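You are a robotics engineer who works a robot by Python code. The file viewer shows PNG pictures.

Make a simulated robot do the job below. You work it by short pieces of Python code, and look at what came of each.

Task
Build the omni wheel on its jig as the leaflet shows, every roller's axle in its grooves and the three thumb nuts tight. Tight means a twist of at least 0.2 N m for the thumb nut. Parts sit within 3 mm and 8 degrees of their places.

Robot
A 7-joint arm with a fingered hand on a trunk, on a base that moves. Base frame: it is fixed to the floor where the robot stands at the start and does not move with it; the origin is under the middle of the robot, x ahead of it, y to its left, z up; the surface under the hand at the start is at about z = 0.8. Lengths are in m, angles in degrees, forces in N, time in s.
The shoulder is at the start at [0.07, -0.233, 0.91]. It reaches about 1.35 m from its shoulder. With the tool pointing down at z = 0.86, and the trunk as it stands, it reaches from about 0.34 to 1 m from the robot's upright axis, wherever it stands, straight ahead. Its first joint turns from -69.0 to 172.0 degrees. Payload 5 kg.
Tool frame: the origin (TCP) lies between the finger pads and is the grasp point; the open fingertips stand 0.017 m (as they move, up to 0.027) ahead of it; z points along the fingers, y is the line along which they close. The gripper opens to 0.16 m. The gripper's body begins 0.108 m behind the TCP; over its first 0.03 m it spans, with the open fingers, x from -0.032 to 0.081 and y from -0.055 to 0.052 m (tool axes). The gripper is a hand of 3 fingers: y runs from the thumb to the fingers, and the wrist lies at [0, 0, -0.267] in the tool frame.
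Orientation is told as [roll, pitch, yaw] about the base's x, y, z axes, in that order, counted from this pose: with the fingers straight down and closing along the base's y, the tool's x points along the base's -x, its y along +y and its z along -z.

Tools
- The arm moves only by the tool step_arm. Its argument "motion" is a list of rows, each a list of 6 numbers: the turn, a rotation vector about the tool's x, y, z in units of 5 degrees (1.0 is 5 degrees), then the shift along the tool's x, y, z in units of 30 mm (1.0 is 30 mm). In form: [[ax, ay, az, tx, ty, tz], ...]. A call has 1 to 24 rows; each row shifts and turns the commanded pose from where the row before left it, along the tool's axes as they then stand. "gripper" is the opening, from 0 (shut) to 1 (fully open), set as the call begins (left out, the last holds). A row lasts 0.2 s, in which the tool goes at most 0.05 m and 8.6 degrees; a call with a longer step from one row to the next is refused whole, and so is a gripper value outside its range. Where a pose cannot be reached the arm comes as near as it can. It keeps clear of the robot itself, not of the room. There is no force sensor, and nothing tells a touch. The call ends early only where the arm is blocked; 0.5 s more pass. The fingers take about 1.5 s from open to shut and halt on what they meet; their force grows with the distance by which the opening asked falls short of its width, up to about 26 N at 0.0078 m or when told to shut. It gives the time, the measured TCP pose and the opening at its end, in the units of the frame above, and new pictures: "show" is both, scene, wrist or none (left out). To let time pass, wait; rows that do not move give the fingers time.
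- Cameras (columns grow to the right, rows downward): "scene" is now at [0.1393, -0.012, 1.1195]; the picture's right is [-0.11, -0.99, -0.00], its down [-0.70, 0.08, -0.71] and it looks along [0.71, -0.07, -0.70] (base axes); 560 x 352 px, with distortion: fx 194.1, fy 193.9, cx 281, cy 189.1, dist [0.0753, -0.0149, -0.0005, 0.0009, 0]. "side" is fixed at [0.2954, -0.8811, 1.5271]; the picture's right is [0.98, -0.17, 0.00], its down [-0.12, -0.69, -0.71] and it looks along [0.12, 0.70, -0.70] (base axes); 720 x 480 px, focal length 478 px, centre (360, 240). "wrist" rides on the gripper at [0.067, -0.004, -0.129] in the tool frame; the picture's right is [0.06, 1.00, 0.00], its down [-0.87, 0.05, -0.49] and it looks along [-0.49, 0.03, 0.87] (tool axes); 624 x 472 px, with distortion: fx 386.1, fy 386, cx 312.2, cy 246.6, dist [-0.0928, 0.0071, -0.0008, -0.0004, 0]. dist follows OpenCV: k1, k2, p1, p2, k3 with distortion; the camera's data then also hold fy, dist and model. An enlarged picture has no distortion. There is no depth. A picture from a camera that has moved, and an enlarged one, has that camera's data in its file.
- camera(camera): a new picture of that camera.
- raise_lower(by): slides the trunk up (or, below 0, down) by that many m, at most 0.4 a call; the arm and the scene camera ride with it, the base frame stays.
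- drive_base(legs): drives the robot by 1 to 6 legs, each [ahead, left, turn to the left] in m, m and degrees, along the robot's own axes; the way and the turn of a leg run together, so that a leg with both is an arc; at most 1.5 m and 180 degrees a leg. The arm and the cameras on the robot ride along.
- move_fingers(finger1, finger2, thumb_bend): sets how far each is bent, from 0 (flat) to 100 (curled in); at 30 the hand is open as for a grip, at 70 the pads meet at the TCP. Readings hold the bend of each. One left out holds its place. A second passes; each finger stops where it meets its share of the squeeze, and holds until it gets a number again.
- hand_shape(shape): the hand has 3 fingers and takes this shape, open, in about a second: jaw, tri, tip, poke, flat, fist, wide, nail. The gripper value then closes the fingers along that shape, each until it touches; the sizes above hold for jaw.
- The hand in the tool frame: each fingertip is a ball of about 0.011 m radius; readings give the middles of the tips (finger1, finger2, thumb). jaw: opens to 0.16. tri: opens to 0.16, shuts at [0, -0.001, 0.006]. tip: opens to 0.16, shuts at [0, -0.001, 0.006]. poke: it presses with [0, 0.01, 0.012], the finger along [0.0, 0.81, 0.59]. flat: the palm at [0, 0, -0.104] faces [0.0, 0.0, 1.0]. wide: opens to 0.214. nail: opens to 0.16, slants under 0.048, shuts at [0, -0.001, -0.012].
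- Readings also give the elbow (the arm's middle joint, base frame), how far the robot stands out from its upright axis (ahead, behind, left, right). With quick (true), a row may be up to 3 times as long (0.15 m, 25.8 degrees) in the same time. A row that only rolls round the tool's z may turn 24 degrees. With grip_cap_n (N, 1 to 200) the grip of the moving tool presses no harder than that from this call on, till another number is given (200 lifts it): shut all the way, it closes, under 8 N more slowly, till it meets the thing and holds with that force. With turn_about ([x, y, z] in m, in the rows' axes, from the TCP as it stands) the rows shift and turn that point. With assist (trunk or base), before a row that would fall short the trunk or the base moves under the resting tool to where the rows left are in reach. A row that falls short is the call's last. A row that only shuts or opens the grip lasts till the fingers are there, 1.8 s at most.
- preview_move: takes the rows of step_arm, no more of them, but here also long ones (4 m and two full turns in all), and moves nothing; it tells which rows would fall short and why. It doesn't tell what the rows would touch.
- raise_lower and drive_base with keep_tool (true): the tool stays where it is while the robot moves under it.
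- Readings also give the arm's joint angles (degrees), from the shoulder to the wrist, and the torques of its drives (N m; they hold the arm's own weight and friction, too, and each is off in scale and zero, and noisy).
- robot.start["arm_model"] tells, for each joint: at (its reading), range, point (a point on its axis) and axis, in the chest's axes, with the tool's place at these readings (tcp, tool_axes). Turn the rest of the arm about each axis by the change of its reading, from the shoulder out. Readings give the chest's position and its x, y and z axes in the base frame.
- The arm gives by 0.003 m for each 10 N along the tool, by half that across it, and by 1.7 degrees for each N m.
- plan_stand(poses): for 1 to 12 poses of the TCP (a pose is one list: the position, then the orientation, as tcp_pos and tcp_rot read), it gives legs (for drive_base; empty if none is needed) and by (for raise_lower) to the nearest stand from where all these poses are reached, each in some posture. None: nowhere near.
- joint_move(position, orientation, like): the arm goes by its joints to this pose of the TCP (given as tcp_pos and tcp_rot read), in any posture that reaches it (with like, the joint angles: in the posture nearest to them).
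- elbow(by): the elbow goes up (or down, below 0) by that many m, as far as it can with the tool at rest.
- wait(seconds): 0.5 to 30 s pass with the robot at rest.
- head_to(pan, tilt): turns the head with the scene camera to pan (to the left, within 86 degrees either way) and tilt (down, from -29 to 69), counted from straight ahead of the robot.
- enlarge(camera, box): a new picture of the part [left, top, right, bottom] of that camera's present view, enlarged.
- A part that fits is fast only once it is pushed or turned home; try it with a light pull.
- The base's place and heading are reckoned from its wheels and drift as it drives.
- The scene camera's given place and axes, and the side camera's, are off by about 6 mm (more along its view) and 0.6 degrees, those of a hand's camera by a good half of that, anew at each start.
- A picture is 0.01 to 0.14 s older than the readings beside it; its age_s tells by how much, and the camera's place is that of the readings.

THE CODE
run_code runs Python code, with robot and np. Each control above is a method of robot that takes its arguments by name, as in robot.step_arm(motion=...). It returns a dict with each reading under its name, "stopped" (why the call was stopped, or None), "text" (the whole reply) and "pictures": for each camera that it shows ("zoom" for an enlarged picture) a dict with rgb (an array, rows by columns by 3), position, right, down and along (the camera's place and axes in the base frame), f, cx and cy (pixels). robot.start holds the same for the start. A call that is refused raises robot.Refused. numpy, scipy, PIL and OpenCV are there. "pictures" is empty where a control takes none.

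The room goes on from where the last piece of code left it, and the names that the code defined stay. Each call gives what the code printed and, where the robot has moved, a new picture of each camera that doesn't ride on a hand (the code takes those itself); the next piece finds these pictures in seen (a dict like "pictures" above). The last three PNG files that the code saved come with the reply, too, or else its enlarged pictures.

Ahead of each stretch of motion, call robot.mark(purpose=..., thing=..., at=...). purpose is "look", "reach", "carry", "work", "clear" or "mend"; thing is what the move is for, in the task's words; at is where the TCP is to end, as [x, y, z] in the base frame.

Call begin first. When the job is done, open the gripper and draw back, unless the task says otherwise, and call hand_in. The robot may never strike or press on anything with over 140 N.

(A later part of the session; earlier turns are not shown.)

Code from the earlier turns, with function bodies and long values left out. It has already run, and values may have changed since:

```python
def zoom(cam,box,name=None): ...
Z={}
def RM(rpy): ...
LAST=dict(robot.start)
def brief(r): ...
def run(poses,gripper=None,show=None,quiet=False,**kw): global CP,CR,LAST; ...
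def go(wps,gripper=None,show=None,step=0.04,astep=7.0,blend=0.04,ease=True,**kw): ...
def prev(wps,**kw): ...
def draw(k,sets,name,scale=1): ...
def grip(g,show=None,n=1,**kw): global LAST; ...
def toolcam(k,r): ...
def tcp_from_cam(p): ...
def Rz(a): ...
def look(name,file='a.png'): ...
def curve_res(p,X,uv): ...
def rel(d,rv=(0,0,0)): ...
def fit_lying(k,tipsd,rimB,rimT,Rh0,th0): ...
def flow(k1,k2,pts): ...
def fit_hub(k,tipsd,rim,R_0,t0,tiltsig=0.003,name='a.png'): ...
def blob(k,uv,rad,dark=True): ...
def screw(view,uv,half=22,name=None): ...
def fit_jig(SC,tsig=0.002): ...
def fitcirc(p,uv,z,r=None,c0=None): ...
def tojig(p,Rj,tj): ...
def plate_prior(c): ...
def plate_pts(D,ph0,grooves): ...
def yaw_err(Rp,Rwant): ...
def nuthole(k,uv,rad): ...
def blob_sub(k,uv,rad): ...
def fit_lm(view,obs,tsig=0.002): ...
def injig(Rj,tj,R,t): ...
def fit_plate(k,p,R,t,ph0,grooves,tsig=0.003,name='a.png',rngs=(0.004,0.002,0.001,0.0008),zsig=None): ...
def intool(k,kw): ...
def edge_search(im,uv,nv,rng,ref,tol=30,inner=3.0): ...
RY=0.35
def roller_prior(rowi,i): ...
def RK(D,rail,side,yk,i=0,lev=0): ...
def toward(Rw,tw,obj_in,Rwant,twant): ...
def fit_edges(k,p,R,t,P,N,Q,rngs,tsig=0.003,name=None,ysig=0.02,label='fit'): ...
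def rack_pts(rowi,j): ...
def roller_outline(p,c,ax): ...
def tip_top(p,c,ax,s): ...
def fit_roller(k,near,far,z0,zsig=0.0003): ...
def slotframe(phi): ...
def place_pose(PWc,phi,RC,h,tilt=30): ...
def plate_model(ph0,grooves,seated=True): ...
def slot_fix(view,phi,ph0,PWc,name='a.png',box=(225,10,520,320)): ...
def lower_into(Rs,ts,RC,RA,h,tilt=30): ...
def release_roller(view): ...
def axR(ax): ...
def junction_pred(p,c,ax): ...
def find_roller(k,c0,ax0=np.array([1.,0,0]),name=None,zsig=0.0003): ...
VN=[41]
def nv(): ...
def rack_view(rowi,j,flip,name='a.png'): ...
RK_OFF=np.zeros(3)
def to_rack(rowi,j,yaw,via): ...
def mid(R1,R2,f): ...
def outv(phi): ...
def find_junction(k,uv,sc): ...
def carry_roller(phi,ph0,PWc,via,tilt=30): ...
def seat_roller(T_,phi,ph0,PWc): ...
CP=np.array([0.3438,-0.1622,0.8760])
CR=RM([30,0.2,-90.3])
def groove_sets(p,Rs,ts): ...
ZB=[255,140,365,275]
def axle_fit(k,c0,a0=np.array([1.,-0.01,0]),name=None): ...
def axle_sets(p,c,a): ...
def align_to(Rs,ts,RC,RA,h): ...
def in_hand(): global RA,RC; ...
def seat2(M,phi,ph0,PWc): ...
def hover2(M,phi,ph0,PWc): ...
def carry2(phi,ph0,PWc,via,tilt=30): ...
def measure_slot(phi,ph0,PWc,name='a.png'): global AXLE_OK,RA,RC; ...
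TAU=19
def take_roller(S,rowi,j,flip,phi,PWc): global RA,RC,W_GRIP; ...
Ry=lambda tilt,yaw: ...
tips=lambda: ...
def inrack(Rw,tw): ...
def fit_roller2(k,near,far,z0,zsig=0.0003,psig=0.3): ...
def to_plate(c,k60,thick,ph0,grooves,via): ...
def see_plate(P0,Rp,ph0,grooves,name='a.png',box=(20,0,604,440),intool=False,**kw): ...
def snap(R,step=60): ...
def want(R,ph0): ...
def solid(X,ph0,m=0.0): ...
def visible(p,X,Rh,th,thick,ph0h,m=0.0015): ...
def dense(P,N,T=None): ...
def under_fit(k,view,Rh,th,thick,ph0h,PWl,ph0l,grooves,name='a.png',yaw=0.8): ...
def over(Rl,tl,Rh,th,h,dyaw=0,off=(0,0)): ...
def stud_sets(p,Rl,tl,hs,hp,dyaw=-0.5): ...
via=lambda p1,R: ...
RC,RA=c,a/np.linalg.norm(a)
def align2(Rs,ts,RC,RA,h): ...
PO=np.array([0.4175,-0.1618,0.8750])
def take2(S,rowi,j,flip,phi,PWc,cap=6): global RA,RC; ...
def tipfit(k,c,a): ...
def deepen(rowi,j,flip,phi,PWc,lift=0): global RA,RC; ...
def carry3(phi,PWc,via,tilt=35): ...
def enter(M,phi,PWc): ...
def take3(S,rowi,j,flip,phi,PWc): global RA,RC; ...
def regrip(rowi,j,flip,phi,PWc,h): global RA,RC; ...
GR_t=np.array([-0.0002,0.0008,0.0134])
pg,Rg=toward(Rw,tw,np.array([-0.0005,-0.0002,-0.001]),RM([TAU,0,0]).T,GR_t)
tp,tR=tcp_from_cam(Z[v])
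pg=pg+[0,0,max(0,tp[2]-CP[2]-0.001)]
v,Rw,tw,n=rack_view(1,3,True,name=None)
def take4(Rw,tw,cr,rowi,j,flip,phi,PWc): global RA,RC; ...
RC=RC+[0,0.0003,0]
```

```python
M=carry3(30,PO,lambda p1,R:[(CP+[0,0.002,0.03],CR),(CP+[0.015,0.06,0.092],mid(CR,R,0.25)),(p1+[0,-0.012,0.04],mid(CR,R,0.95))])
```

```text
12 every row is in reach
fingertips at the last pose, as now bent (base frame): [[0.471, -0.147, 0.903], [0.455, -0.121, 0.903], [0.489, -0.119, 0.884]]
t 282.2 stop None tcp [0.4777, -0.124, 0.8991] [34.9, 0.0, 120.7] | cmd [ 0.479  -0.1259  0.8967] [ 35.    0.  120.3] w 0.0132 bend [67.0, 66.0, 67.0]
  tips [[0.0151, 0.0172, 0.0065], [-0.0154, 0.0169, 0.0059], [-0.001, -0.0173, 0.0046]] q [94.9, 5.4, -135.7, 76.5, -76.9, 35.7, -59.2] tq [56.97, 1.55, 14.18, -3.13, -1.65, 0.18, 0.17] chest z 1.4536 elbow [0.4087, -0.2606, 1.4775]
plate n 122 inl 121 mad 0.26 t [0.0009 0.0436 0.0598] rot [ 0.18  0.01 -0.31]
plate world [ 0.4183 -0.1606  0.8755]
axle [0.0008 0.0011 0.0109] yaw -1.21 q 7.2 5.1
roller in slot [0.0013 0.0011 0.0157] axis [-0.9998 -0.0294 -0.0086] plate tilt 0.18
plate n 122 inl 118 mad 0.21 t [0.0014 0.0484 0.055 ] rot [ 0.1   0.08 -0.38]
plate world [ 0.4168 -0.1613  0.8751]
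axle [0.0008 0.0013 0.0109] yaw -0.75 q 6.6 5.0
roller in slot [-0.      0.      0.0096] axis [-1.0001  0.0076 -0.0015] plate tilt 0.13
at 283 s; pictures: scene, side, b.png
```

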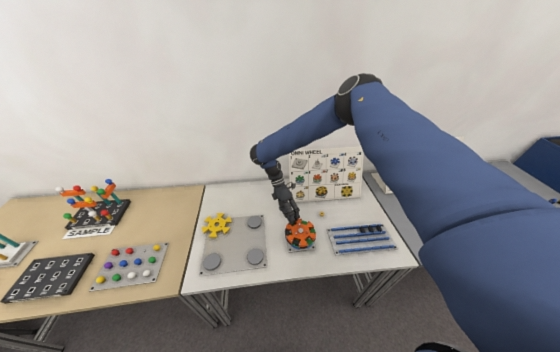

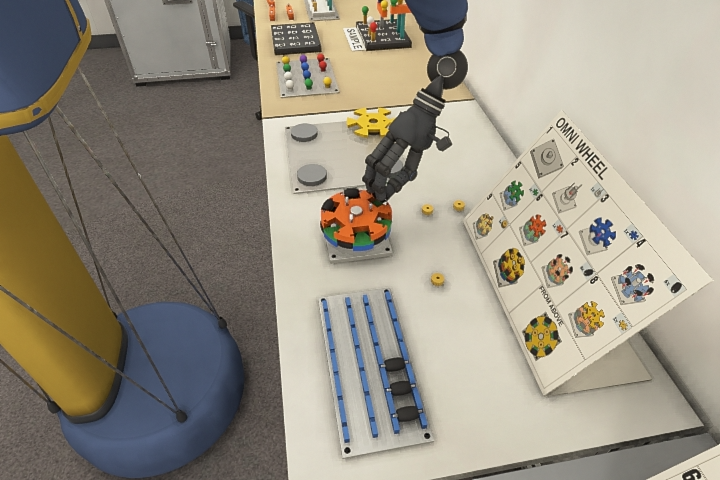

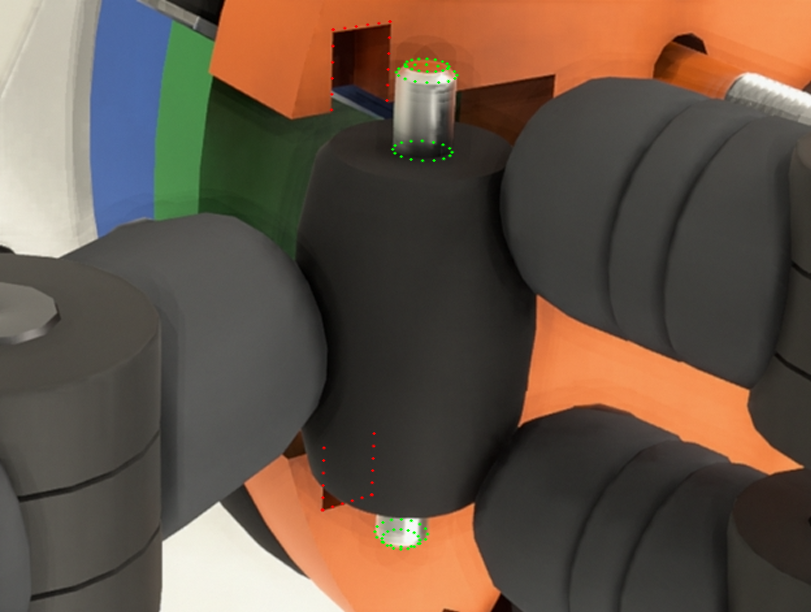

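```python
RC=RC+[-0.0002,0,0.0004]
M=enter(M,30,PO)
assert AXLE_OK
M,ok=seat2(M,30,30,PO)
if ok: release_roller(nv())
```

```text
plate n 119 inl 113 mad 0.23 t [0.0008 0.0513 0.0519] rot [ 0.03  0.14 -0.27]
plate world [ 0.4185 -0.1614  0.8751]
axle [0.0005 0.0013 0.0113] yaw -0.75 q 6.4 4.9
roller in slot [ 0.     -0.0003  0.0047] axis [-1.0001 -0.0007  0.0041] plate tilt 0.15
plate n 127 inl 122 mad 0.22 t [0.0008 0.0547 0.0463] rot [ 0.09  0.02 -0.39]
plate world [ 0.4181 -0.1618  0.8734]
roller in slot [ 0.0001  0.0001 -0.0018] axis [-1.0001 -0.0025  0.0046] plate tilt 0.09
seated True
t 286.8 stop None tcp [0.4853, -0.1228, 0.9124] [34.8, 0.5, 119.5] | cmd [ 0.4851 -0.1244  0.9106] [ 35.    0.3 119. ] w 0.0222 bend [64.0, 64.0, 64.0]
  tips [[0.0147, 0.0221, 0.0069], [-0.0146, 0.0221, 0.0071], [-0.0006, -0.0234, 0.0053]] q [95.6, 5.5, -135.1, 75.9, -78.0, 36.4, -58.9] tq [55.92, -0.13, 15.39, -4.01, -1.47, 0.32, 0.08] chest z 1.4535 elbow [0.4105, -0.2625, 1.4826]
at 287 s; pictures: scene, side, b.png, a.png, c.png
```

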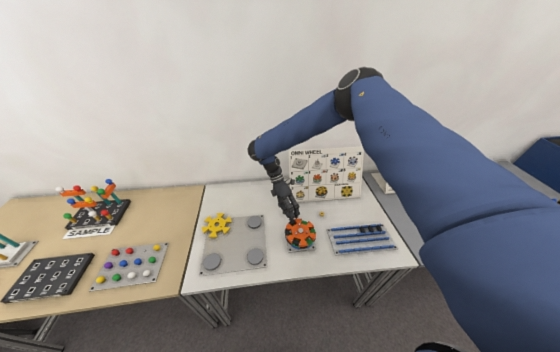

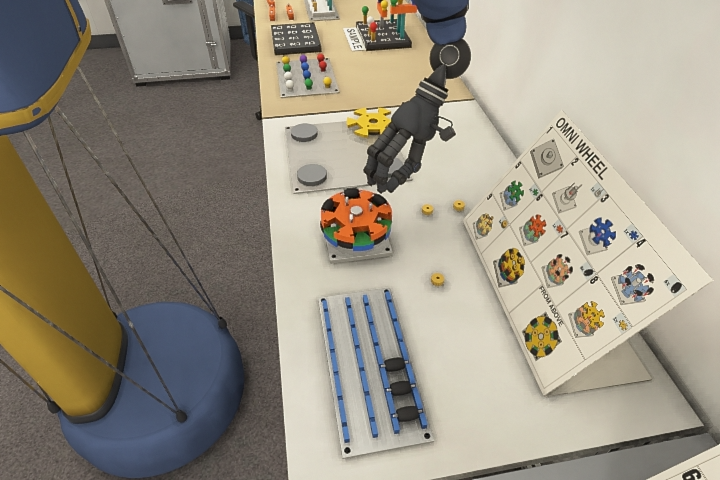

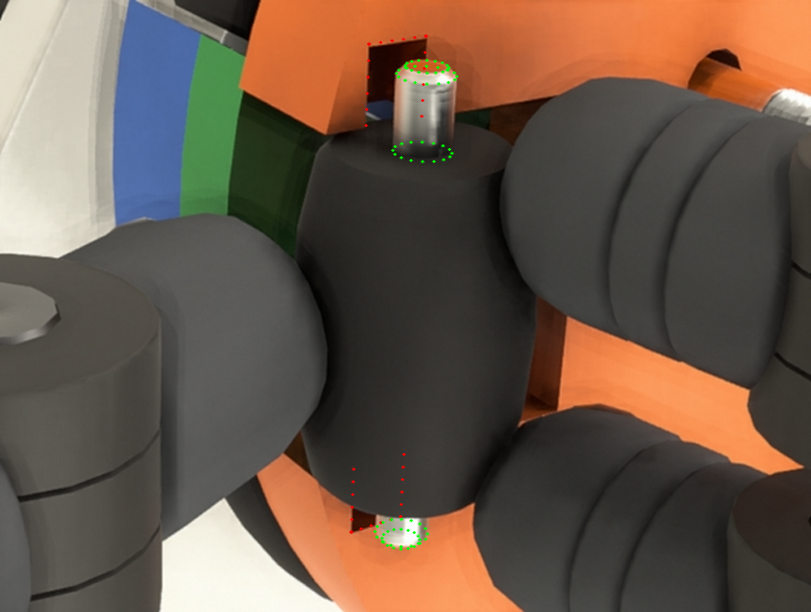

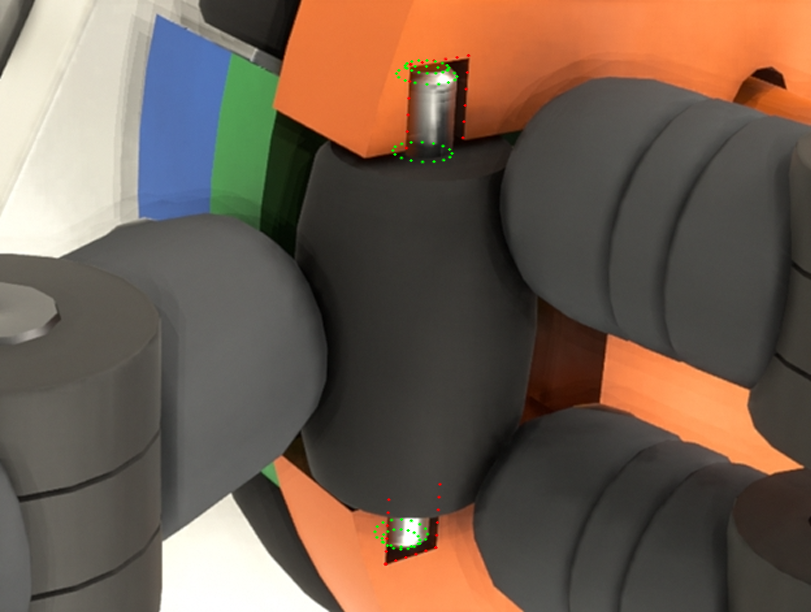

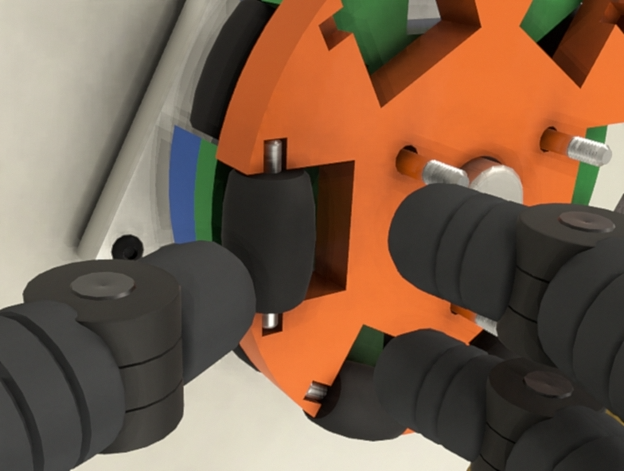

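```python
c=roller_prior(1,5);Rg=RM([TAU,0,RY]);pg=c-Rg@GR_t
via=lambda pg,Rg:[(CP+[0,-0.02,0.026],mid(CR,Rg,0.08)),(np.array([0.45,-0.42,0.925]),mid(CR,Rg,0.7)),(pg+[0.003,0.012,0.06],mid(CR,Rg,0.96))]
r=prev(via(pg,Rg)+[(pg,Rg)],step=0.045,astep=8,blend=0.05);assert 'every row' in r['text']
S=to_rack(1,0,0,via)
```

```text
17 every row is in reach
fingertips at the last pose, as now bent (base frame): [[0.414, -0.551, 0.832], [0.444, -0.55, 0.832], [0.43, -0.595, 0.819]]
t 290.7 stop None tcp [0.4301, -0.5736, 0.8578] [19.1, 0.2, 0.9] | cmd [ 0.4275 -0.5744  0.8581] [19.   0.   0.3] w 0.0246 bend [63.0, 63.0, 64.0]
  tips [[0.0137, 0.0241, 0.0073], [-0.0154, 0.0236, 0.0068], [0.0001, -0.025, 0.0058]] q [87.7, 70.3, -119.4, 90.5, -52.0, 16.6, 20.1] tq [32.04, 1.97, 18.51, 0.04, 0.32, 0.02, 0.03] chest z 1.4583 elbow [0.0654, -0.7483, 1.4342]
rack n 128 inl 127 mad 0.36 t [ 0.0014 -0.0077  0.0352] rot [ 0.08 -0.03 -0.02]
rack world off [0.0003 0.0008 0.001 ]
roller [ 0.0019 -0.0081  0.0361] yaw 0.31 pitch 0.74 q 38 J [283.9 146.2] n 11 res 0.7
roller in rack [-0.0005 -0.0001 -0.001 ]
at 291 s; pictures: scene, side, a.png, b.png
```

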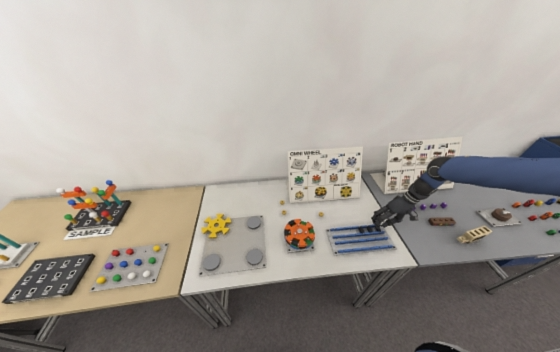

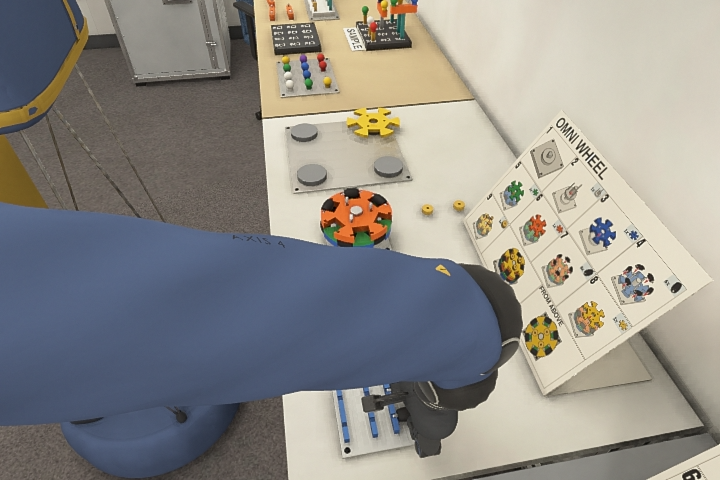

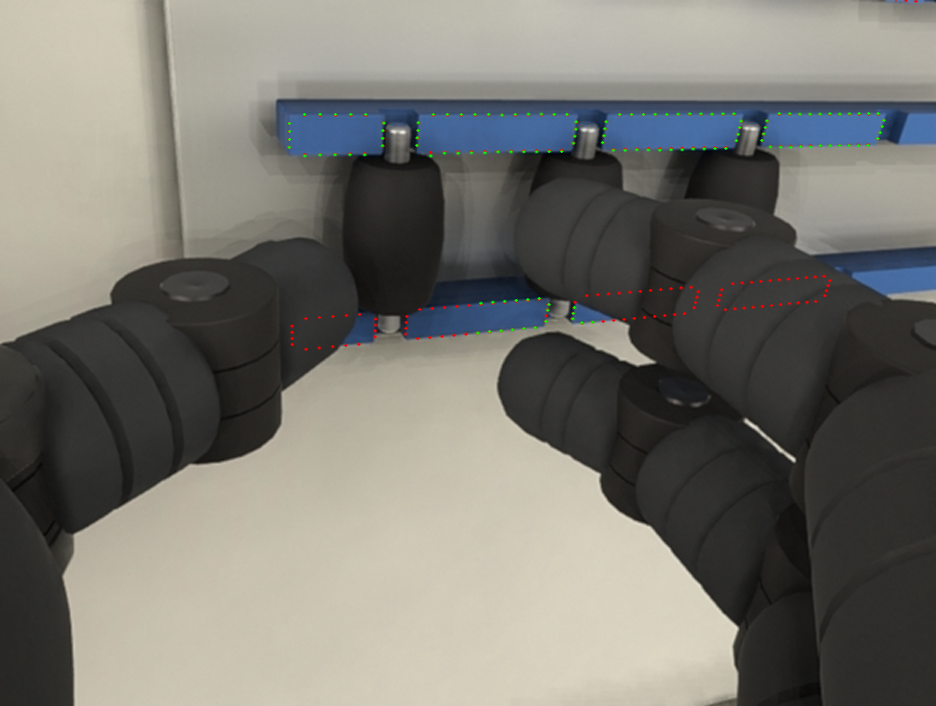

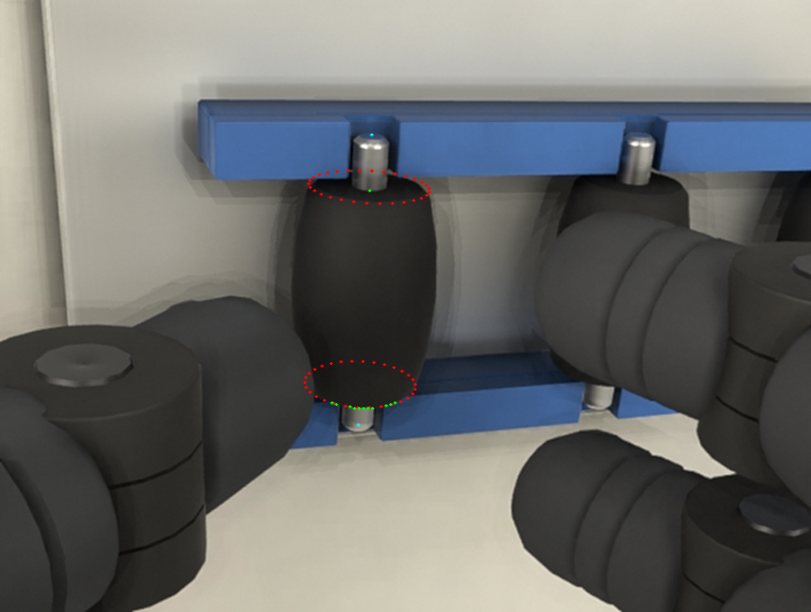

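```python
take4(S[0],S[1],S[2],1,0,False,330,PO)
```

```text
rack n 109 inl 102 mad 0.48 t [-0.0019  0.0011  0.0146] rot [ 0.44  0.07 -0.06]
rack world off [ 0.0002  0.0021 -0.0002]
left to go [ 0.0012  0.0006 -0.002 ] roller [-0.0014  0.0008  0.0155]
rack n 85 inl 81 mad 0.34 t [0.0006 0.0006 0.0117] rot [-0.15 -0.08 -0.31]
rack world off [0.0006 0.0007 0.001 ]
left to go [-0.0012 -0.0008  0.0006] roller [0.001  0.0002 0.0126]
t 293.5 stop None tcp [0.4303, -0.573, 0.833] [19.5, 0.1, -0.1] | cmd [ 0.4265 -0.5748  0.8317] [18.9 -0.  -0.3] w 0.0088 bend [67.0, 67.0, 67.0]
  tips [[0.0154, 0.0154, 0.0082], [-0.0147, 0.0154, 0.0068], [0.001, -0.0193, 0.005]] q [85.5, 69.3, -120.2, 88.9, -48.8, 16.9, 20.8] tq [28.85, 4.05, 15.62, 0.02, -0.13, -1.32, 0.01] chest z 1.4622 elbow [0.0774, -0.7503, 1.4223]
rack n 86 inl 83 mad 0.33 t [ 0.0011 -0.0006  0.0107] rot [-0.79 -0.07 -0.43]
rack world off [ 0.0003 -0.0001  0.0044]
axle [0.0026 0.0002 0.0117] yaw -0.38 q 6.1 7.6
t 295.1 stop None tcp [0.4284, -0.5745, 0.8386] [19.3, 0.0, -0.1] | cmd [ 0.4265 -0.5748  0.8395] [18.9 -0.  -0.3] w 0.0091 bend [67.0, 68.0, 68.0]
  tips [[0.015, 0.0148, 0.007], [-0.0154, 0.0151, 0.0069], [0.0002, -0.0168, 0.0053]] q [86.0, 69.7, -120.0, 89.6, -49.5, 16.4, 20.9] tq [33.16, 3.0, 20.11, 0.1, -0.04, 0.34, -0.01] chest z 1.4623 elbow [0.0734, -0.7508, 1.4243]
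at 295 s; pictures: scene, side, b.png, a.png
```

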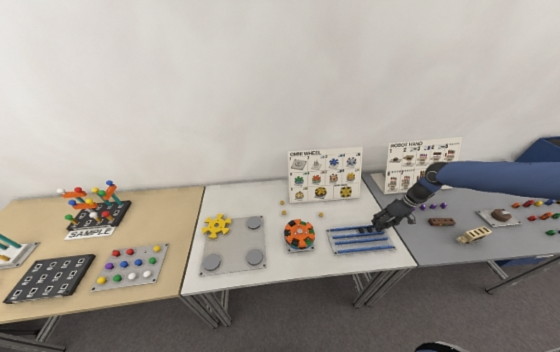

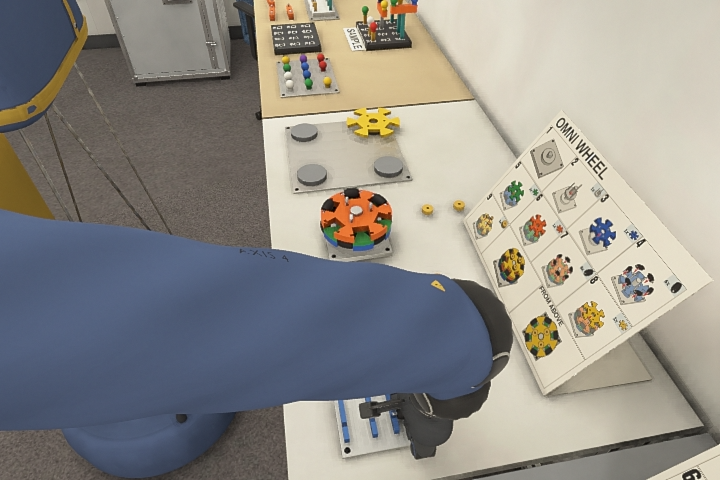

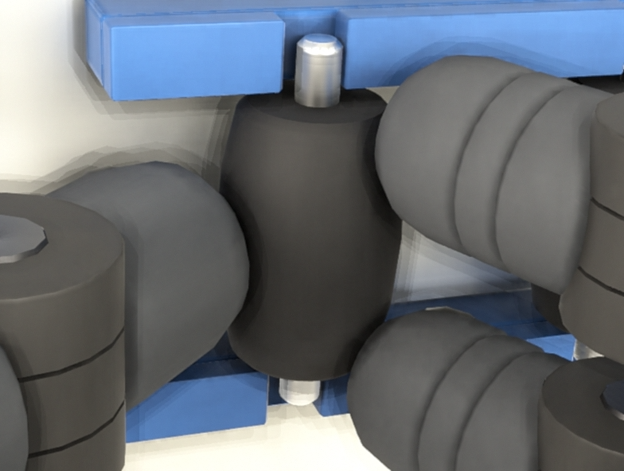

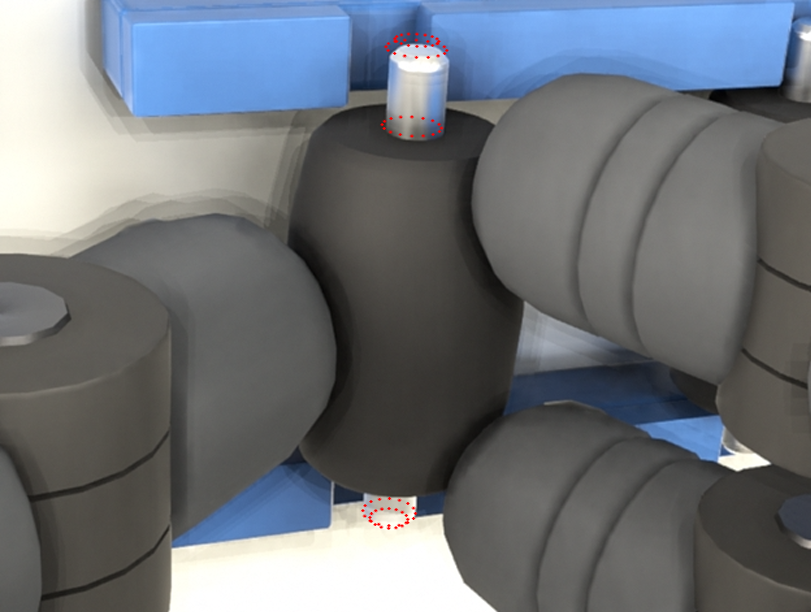

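```python
RBOX=[160,0,580,320]
def rack_view(rowi,j,flip,name='a.png'):
    v=nv();look(v,None);k=v+'_k';Z[k]=zoom('wrist',[150,80,500,400] if flip else RBOX);tp,tR=tcp_from_cam(Z[v])
    c=roller_prior(rowi,5-j)+[0,0,0.0005]+RK_OFF
    Rw,tw,n=fit_edges(k,toolcam(k,None),tR.T@Rz(RY),tR.T@(c-tp),*rack_pts(rowi,j),(0.0025,0.0012,0.0007),name=name,ysig=0.01,label='rack')
    print('rack world off',tp+tR@tw-c)
    if flip: Rw=Rw@Rz(180)
    return v,Rw,tw,n
k='w%d_l'%VN[0]
for z0 in (0.013,0.014,0.015): fit_roller2(k,(322,33),(300,404),z0)
v,Rw,tw,n=rack_view(1,0,False)
```

```text
roller [0.0012 0.0004 0.013 ] yaw -0.02 pitch -1.98 res [ 0.  -0.  -0.   0.   0.  -0.1]
roller [0.0009 0.0005 0.014 ] yaw -0.0 pitch -0.94 res [ 0.  -0.  -0.   0.   0.  -0.1]
roller [0.0005 0.0005 0.015 ] yaw 0.02 pitch 0.16 res [-0.  0.  0. -0. -0.  0.]
rack n 189 inl 138 mad 0.49 t [ 0.0004 -0.0023  0.0165] rot [-0.3  -0.19 -0.41]
rack world off [-0.0001  0.0006  0.0028]
at 295 s; pictures: a.png
```

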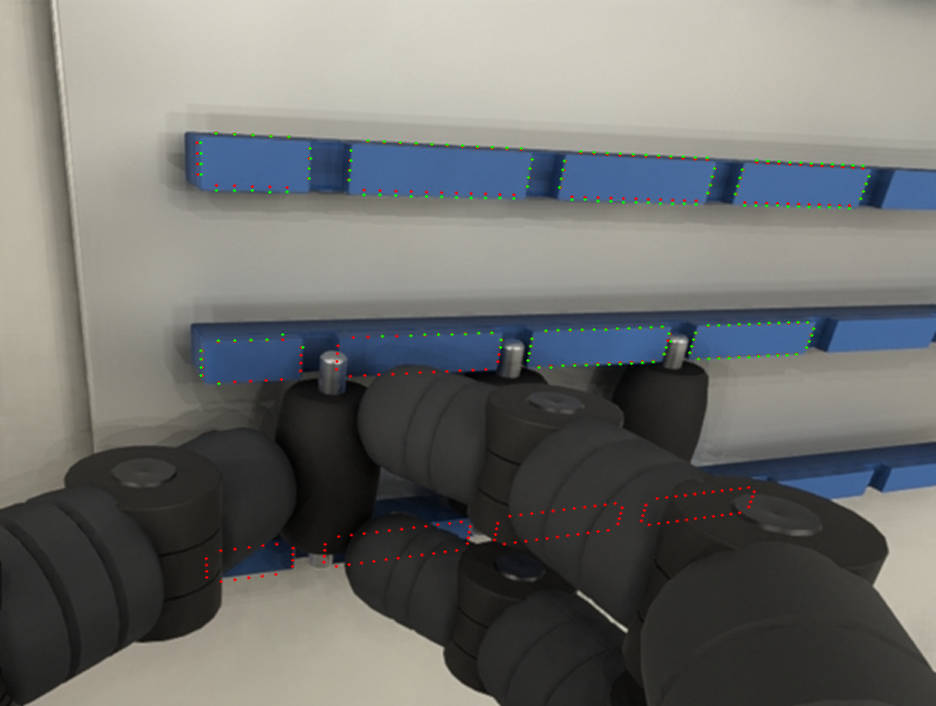

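```python
def rack_view(rowi,j,flip,name='a.png'):
    v=nv();look(v,None);k=v+'_k';Z[k]=zoom('wrist',[150,80,500,400] if flip else [150,60,520,400]);tp,tR=tcp_from_cam(Z[v])
    c=roller_prior(rowi,5-j)+[0,0,0.0005]+RK_OFF;p=toolcam(k,None)
    Rw,tw,n=fit_edges(k,p,tR.T@Rz(RY),tR.T@(c-tp),*rack_pts(rowi,j),(0.0025,0.0012,0.0007),name=name,ysig=0.01,tsig=0.003 if flip else 0.001,label='rack')
    if flip: return v,Rw@Rz(180),tw,n
    up=Rw[:,2];h=(tp[2]+LAST['tcp_pos'][2])/2-0.8207;h0=-tw@up;hc=h0+p['position']@up
    s=(hc+0.75*(h-h0))/hc;tw=p['position']+s*(tw-p['position']);print('height by edges',round(h0,4),'by readings',round(h,4))
    return v,Rw,tw,n
RC,RA=np.array([0.0008,0.0005,0.0143]),np.array([1.,0,0])
deepen(1,0,False,330,PO)
```

```text
rack n 157 inl 138 mad 0.47 t [-0.0005 -0.0019  0.0195] rot [ 0.53  0.01 -0.14]
height by edges 0.019 by readings 0.0182
rack n 152 inl 139 mad 0.43 t [0.0007 0.0105 0.0212] rot [ 0.12 -0.   -0.  ]
height by edges 0.0166 by readings 0.0164
roller over the rails [-0.0001 -0.0116  0.0031]
t 297.5 stop None tcp [0.4299, -0.5855, 0.8357] [19.2, -0.4, 0.4] | cmd [ 0.4276 -0.5861  0.8364] [18.9 -0.1  0.1] w 0.0212 bend [64.0, 64.0, 65.0]
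  tips [[0.0154, 0.0218, 0.0061], [-0.0141, 0.0228, 0.0069], [-0.0002, -0.0232, 0.0053]] q [85.7, 69.9, -119.9, 88.3, -49.3, 17.2, 19.2] tq [32.69, 3.48, 19.9, 1.42, 0.23, 0.29, 0.08] chest z 1.4623 elbow [0.0701, -0.748, 1.4235]
rack n 151 inl 136 mad 0.42 t [0.0004 0.0107 0.0208] rot [ 0.47 -0.   -0.07]
height by edges 0.0163 by readings 0.0156
axle [0.0004 0.0015 0.0142] yaw 0.3 q 4.9 6.5
roller on the rails [ 0.0006 -0.0106  0.0029] [-1.      0.0033 -0.006 ]
t 299.3 stop None tcp [0.4311, -0.5838, 0.8342] [17.5, 0.3, 0.5] | cmd [ 0.428  -0.5841  0.8336] [17.2  0.4  0. ] w 0.0119 bend [66.0, 66.0, 67.0]
  tips [[0.015, 0.0177, 0.0068], [-0.0153, 0.017, 0.0071], [-0.001, -0.0179, 0.0047]] q [85.8, 69.1, -120.0, 88.5, -50.3, 15.6, 20.0] tq [30.37, 3.01, 17.84, 0.07, 0.1, -0.17, 0.13] chest z 1.4623 elbow [0.0792, -0.7471, 1.4277]
rack n 138 inl 126 mad 0.49 t [0.0011 0.0101 0.0178] rot [ 0.64  0.   -0.03]
height by edges 0.0141 by readings 0.0135
roller in tool [0.0007 0.0006 0.0119]
axle [0.0005 0.0016 0.0119] yaw 0.8 q 5.6 7.1
at 299 s; pictures: scene, side, c.png, a.png
```

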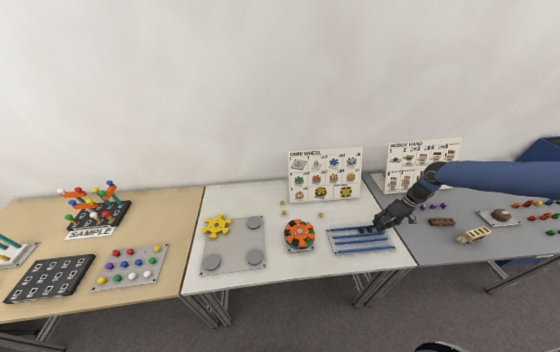

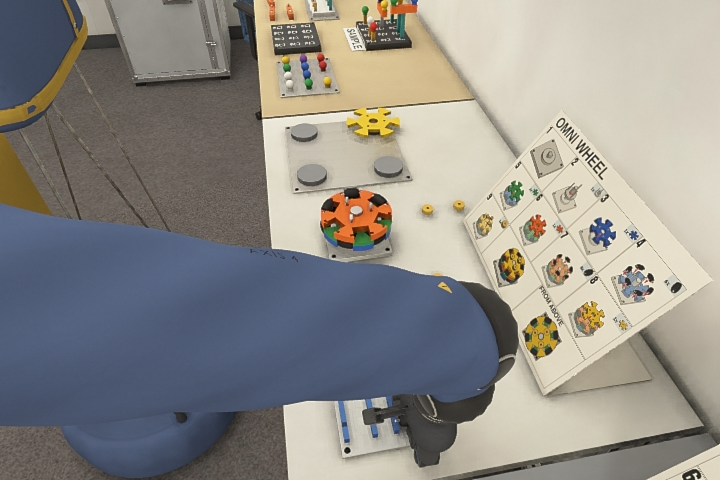

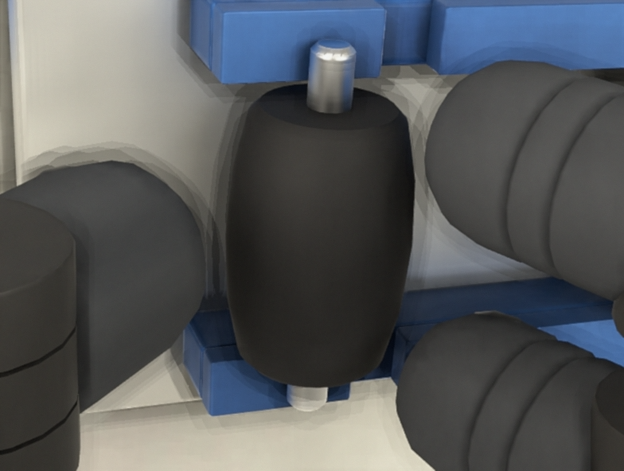

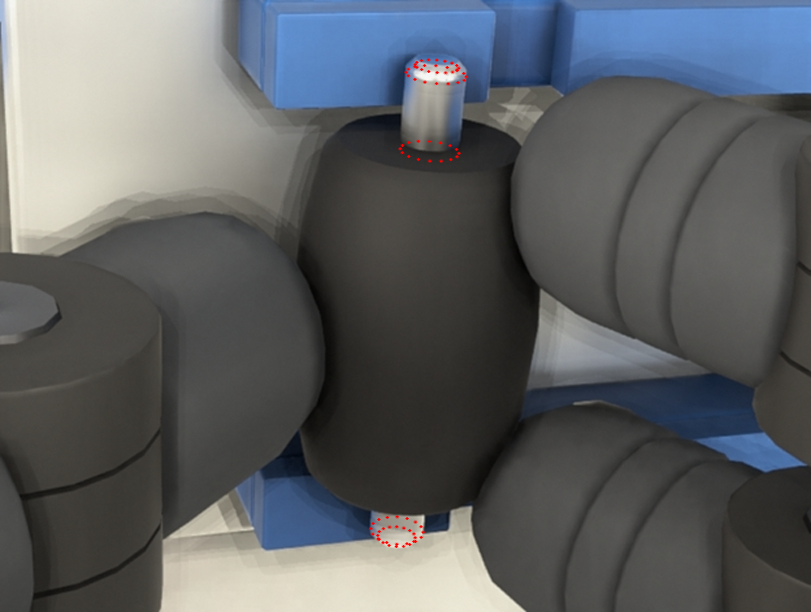

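```python
c,a=fit_roller2('w%d_g'%VN[0],(335,41),(305,421),0.0111);RC,RA=c,np.array([1,a[1],0])
M=carry3(330,PO,lambda p1,R:[(CP+[0,-0.002,0.035],CR),(CP+[0.01,0.06,0.075],mid(CR,R,0.2)),(p1+[0,-0.025,0.036],mid(CR,R,0.95))])
```

```text
roller [0.0007 0.0015 0.0111] yaw 1.01 pitch 1.32 res [-0.   0.   0.  -0.  -0.   0.1]
14 every row is in reach
fingertips at the last pose, as now bent (base frame): [[0.457, -0.2, 0.902], [0.471, -0.174, 0.903], [0.491, -0.202, 0.884]]
t 302.6 stop None tcp [0.4808, -0.1954, 0.8989] [35.1, -0.2, 60.7] | cmd [ 0.48   -0.1966  0.8967] [35.   0.  60.3] w 0.0124 bend [66.0, 66.0, 67.0]
  tips [[0.015, 0.0177, 0.0068], [-0.015, 0.0174, 0.0071], [-0.001, -0.0179, 0.0047]] q [89.5, 31.6, -122.1, 81.6, -64.5, 38.3, -12.0] tq [52.09, -1.08, 18.73, 0.09, -0.43, 0.66, 0.02] chest z 1.4628 elbow [0.3425, -0.5013, 1.4389]
plate n 129 inl 126 mad 0.22 t [-0.      0.0441  0.059 ] rot [ 0.1  -0.11 -0.4 ]
plate world [ 0.4199 -0.1614  0.8759]
axle [0.0008 0.0014 0.0111] yaw 1.39 q 6.9 5.4
roller in slot [0.0005 0.0014 0.0145] axis [-1.0002  0.006   0.013 ] plate tilt 0.15
plate n 123 inl 120 mad 0.21 t [-0.      0.048   0.0565] rot [ 0.25 -0.02 -0.44]
plate world [ 0.419  -0.1618  0.8759]
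axle [0.0007 0.0015 0.0111] yaw 1.39 q 6.5 5.6
roller in slot [ 0.0003 -0.0003  0.0106] axis [-1.0003  0.0065 -0.0001] plate tilt 0.25
at 303 s; pictures: scene, side, b.png
```

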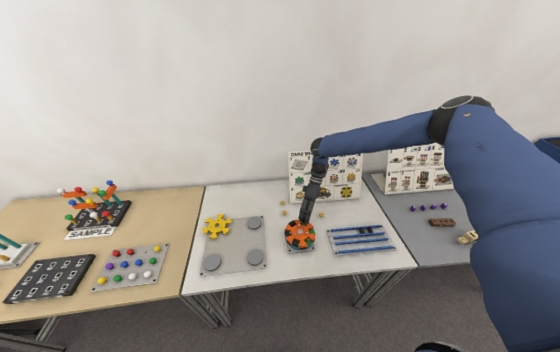

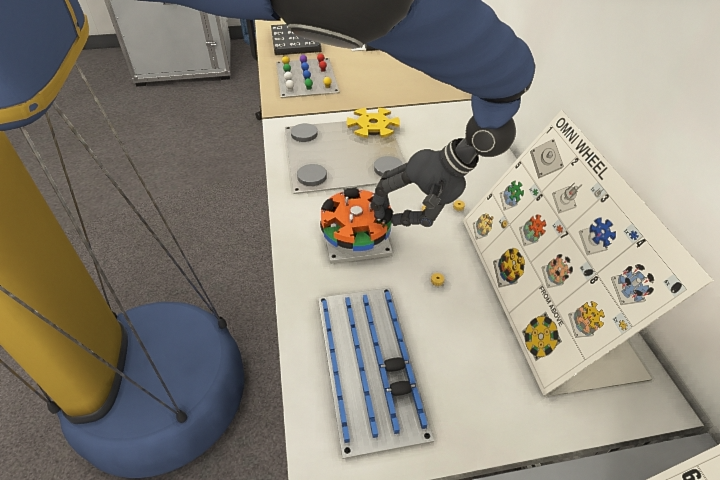

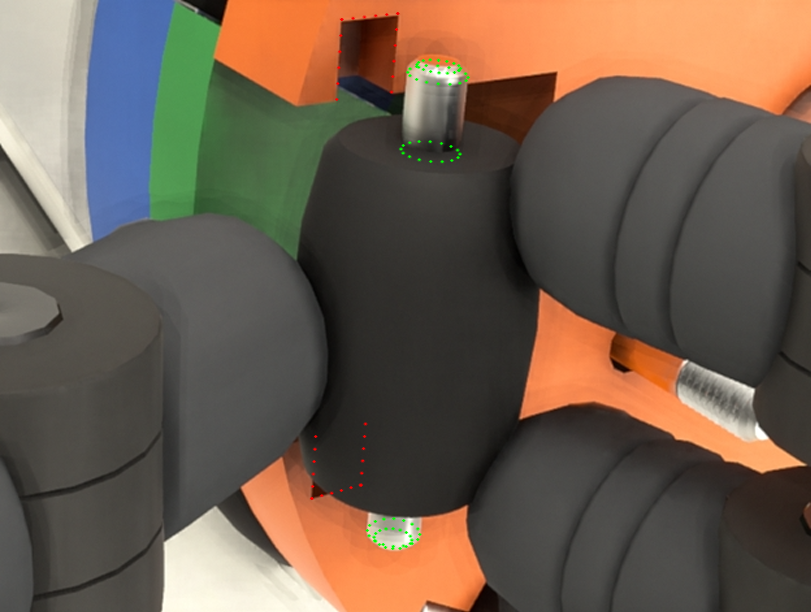

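```python
RC=RC+[0.0002,0,0]
M=enter(M,330,PO)
assert AXLE_OK
M,ok=seat2(M,330,30,PO)
if ok: release_roller(nv())
```

```text
plate n 120 inl 116 mad 0.21 t [-0.0006  0.051   0.0513] rot [ 0.13 -0.1  -0.41]
plate world [ 0.4185 -0.1604  0.8747]
axle [0.0008 0.0015 0.0111] yaw 1.36 q 5.9 5.6
roller in slot [0.0004 0.0002 0.0045] axis [-1.0003 -0.0032 -0.001 ] plate tilt 0.16
plate n 123 inl 121 mad 0.21 t [-0.0013  0.0543  0.0466] rot [ 0.18 -0.06 -0.52]
plate world [ 0.4189 -0.1603  0.8756]
roller in slot [-0.0002  0.0002 -0.0012] axis [-1.0003 -0.003  -0.0007] plate tilt 0.19
seated True
t 307.2 stop None tcp [0.4865, -0.2005, 0.9111] [34.9, -1.0, 61.0] | cmd [ 0.485  -0.2006  0.9107] [35.  -0.7 60.8] w 0.0219 bend [64.0, 64.0, 64.0]
  tips [[0.0153, 0.0217, 0.0071], [-0.0149, 0.0228, 0.0073], [-0.0003, -0.0243, 0.0051]] q [90.3, 32.2, -121.7, 81.8, -65.2, 38.6, -13.1] tq [54.4, -0.33, 18.81, -1.9, -0.55, 0.89, -0.08] chest z 1.4628 elbow [0.3398, -0.5084, 1.4458]
at 307 s; pictures: scene, side, b.png, a.png, c.png
```

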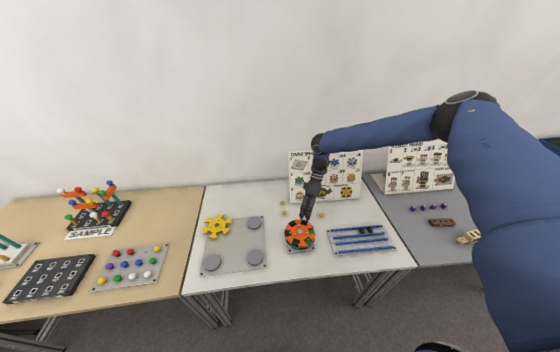

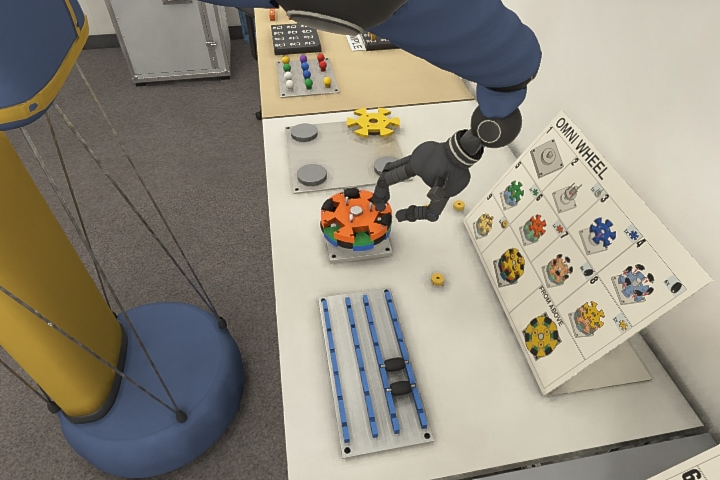

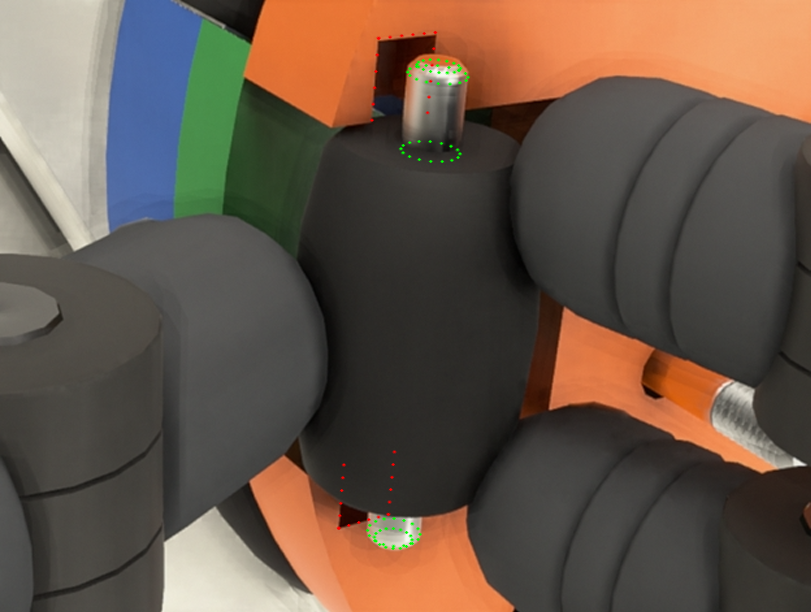

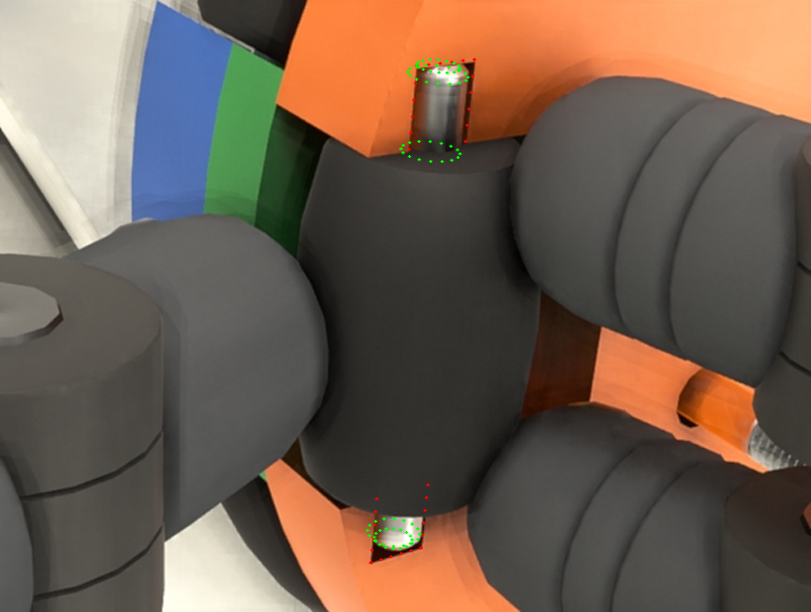

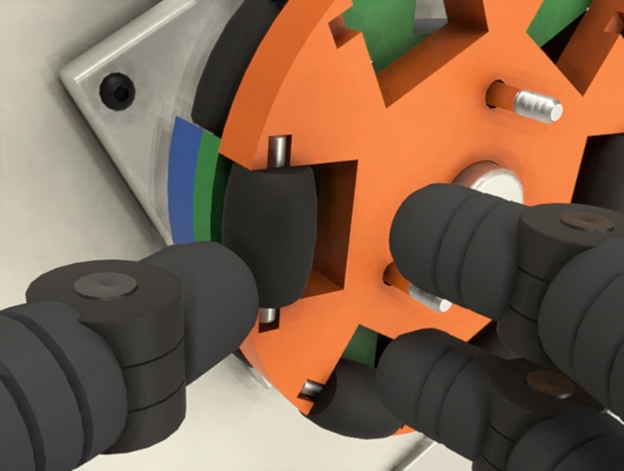

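```python
S=to_rack(1,1,0,lambda pg,Rg:[(CP+[-0.003,-0.05,0.012],mid(CR,Rg,0.15)),(pg+[0.005,0.03,0.065],mid(CR,Rg,0.92))])
```

```text
t 309.7 stop None tcp [0.4298, -0.5307, 0.8593] [19.2, 0.0, 0.5] | cmd [ 0.4272 -0.5313  0.8581] [19.   0.   0.3] w 0.0252 bend [63.0, 63.0, 64.0]
  tips [[0.0155, 0.0234, 0.0075], [-0.0153, 0.0237, 0.0061], [0.0001, -0.0263, 0.0043]] q [85.0, 69.6, -116.1, 93.9, -51.7, 13.6, 23.8] tq [31.96, 2.43, 20.49, 2.1, 0.55, 0.19, -0.11] chest z 1.4641 elbow [0.0736, -0.7497, 1.4276]
rack n 226 inl 217 mad 0.41 t [ 0.0008 -0.0079  0.0376] rot [ 0.02  0.02 -0.18]
height by edges 0.0381 by readings 0.0382
roller [ 0.0013 -0.0083  0.0386] yaw 0.51 pitch 1.11 q 39 J [283.4 145.4] n 12 res 1.0
roller in rack [-0.0006 -0.0001 -0.001 ]
at 310 s; pictures: scene, side, a.png, b.png
```

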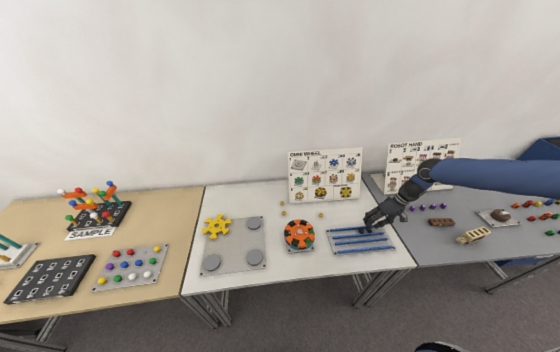

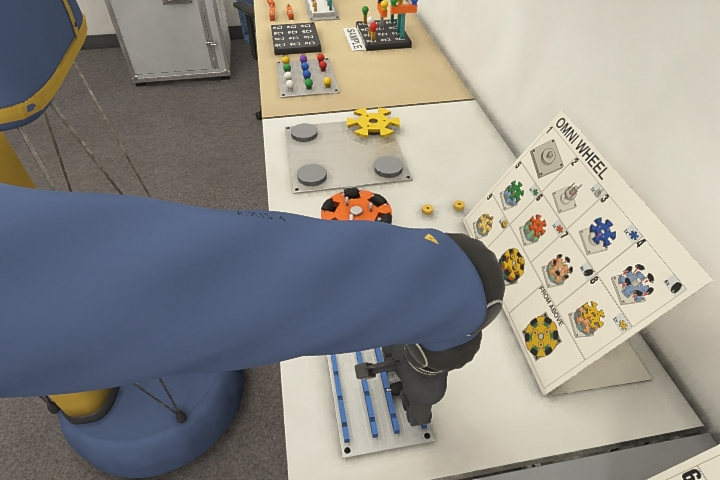

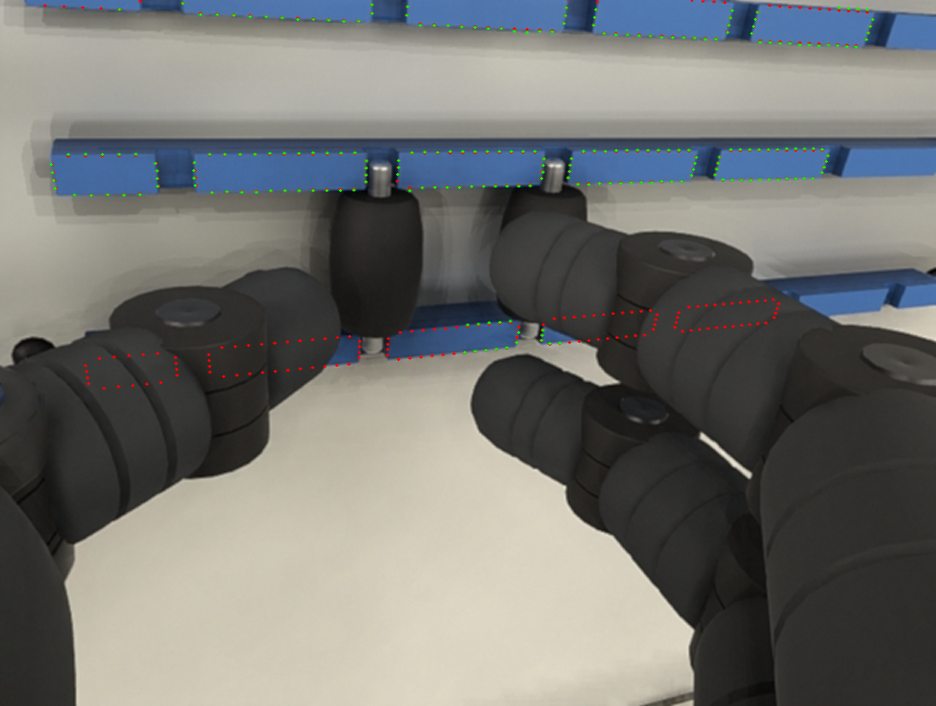

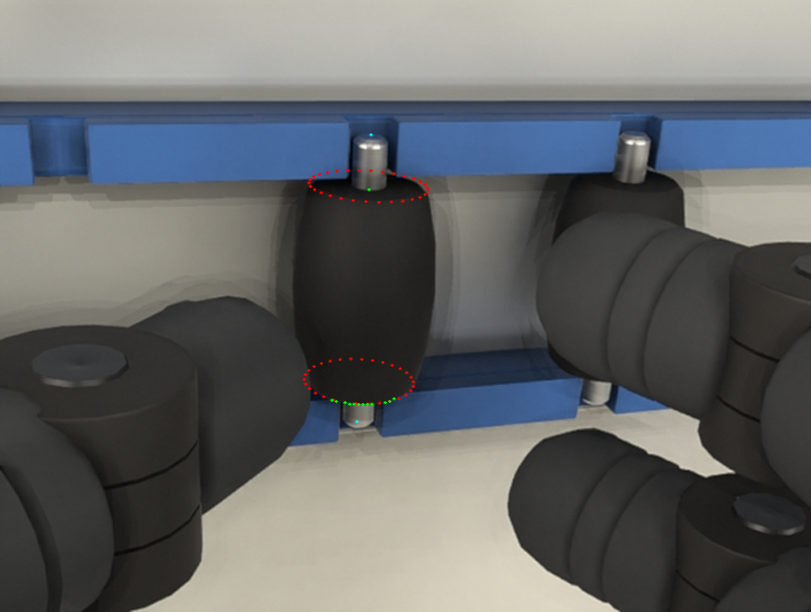

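```python
take4(S[0],S[1],S[2],1,1,False,270,PO)
```

```text
rack n 212 inl 177 mad 0.45 t [-0.0013  0.0012  0.0127] rot [ 0.11  0.03 -0.04]
height by edges 0.0116 by readings 0.0124
left to go [ 0.0008  0.0002 -0.0008] roller [-0.001   0.0008  0.0142]
rack n 205 inl 178 mad 0.42 t [-0.0004  0.0011  0.012 ] rot [ 0.14  0.03 -0.07]
height by edges 0.011 by readings 0.0114
left to go [-0.0002 -0.0001  0.0001] roller [-0.      0.0007  0.0133]
t 313.2 stop None tcp [0.4298, -0.5306, 0.8332] [19.6, 0.0, 0.4] | cmd [ 0.4264 -0.5314  0.8306] [18.8 -0.  -0. ] w 0.0092 bend [67.0, 68.0, 67.0]
  tips [[0.0149, 0.0161, 0.0071], [-0.0153, 0.0153, 0.0076], [0.0, -0.0164, 0.0049]] q [83.6, 68.3, -117.7, 92.2, -48.7, 14.0, 23.6] tq [29.49, 3.7, 17.11, -0.16, 0.09, -0.8, -0.16] chest z 1.4637 elbow [0.0824, -0.7468, 1.421]
rack n 200 inl 175 mad 0.43 t [0.0003 0.0002 0.0133] rot [ 0.14  0.02 -0.03]
height by edges 0.0125 by readings 0.012
axle [0.0011 0.0006 0.0138] yaw 0.97 q 5.7 7.5
t 314.7 stop None tcp [0.4282, -0.5295, 0.8386] [19.3, -0.1, 0.5] | cmd [ 0.4264 -0.5314  0.8384] [18.8 -0.  -0. ] w 0.0079 bend [68.0, 68.0, 68.0]
  tips [[0.0151, 0.0151, 0.0073], [-0.0157, 0.0146, 0.0075], [0.0, -0.0164, 0.0049]] q [84.1, 68.7, -117.4, 93.0, -49.4, 13.5, 23.8] tq [33.77, 2.75, 19.62, 2.08, 0.34, 0.27, 0.03] chest z 1.4637 elbow [0.0831, -0.7461, 1.4216]
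at 315 s; pictures: scene, side, b.png, a.png
```

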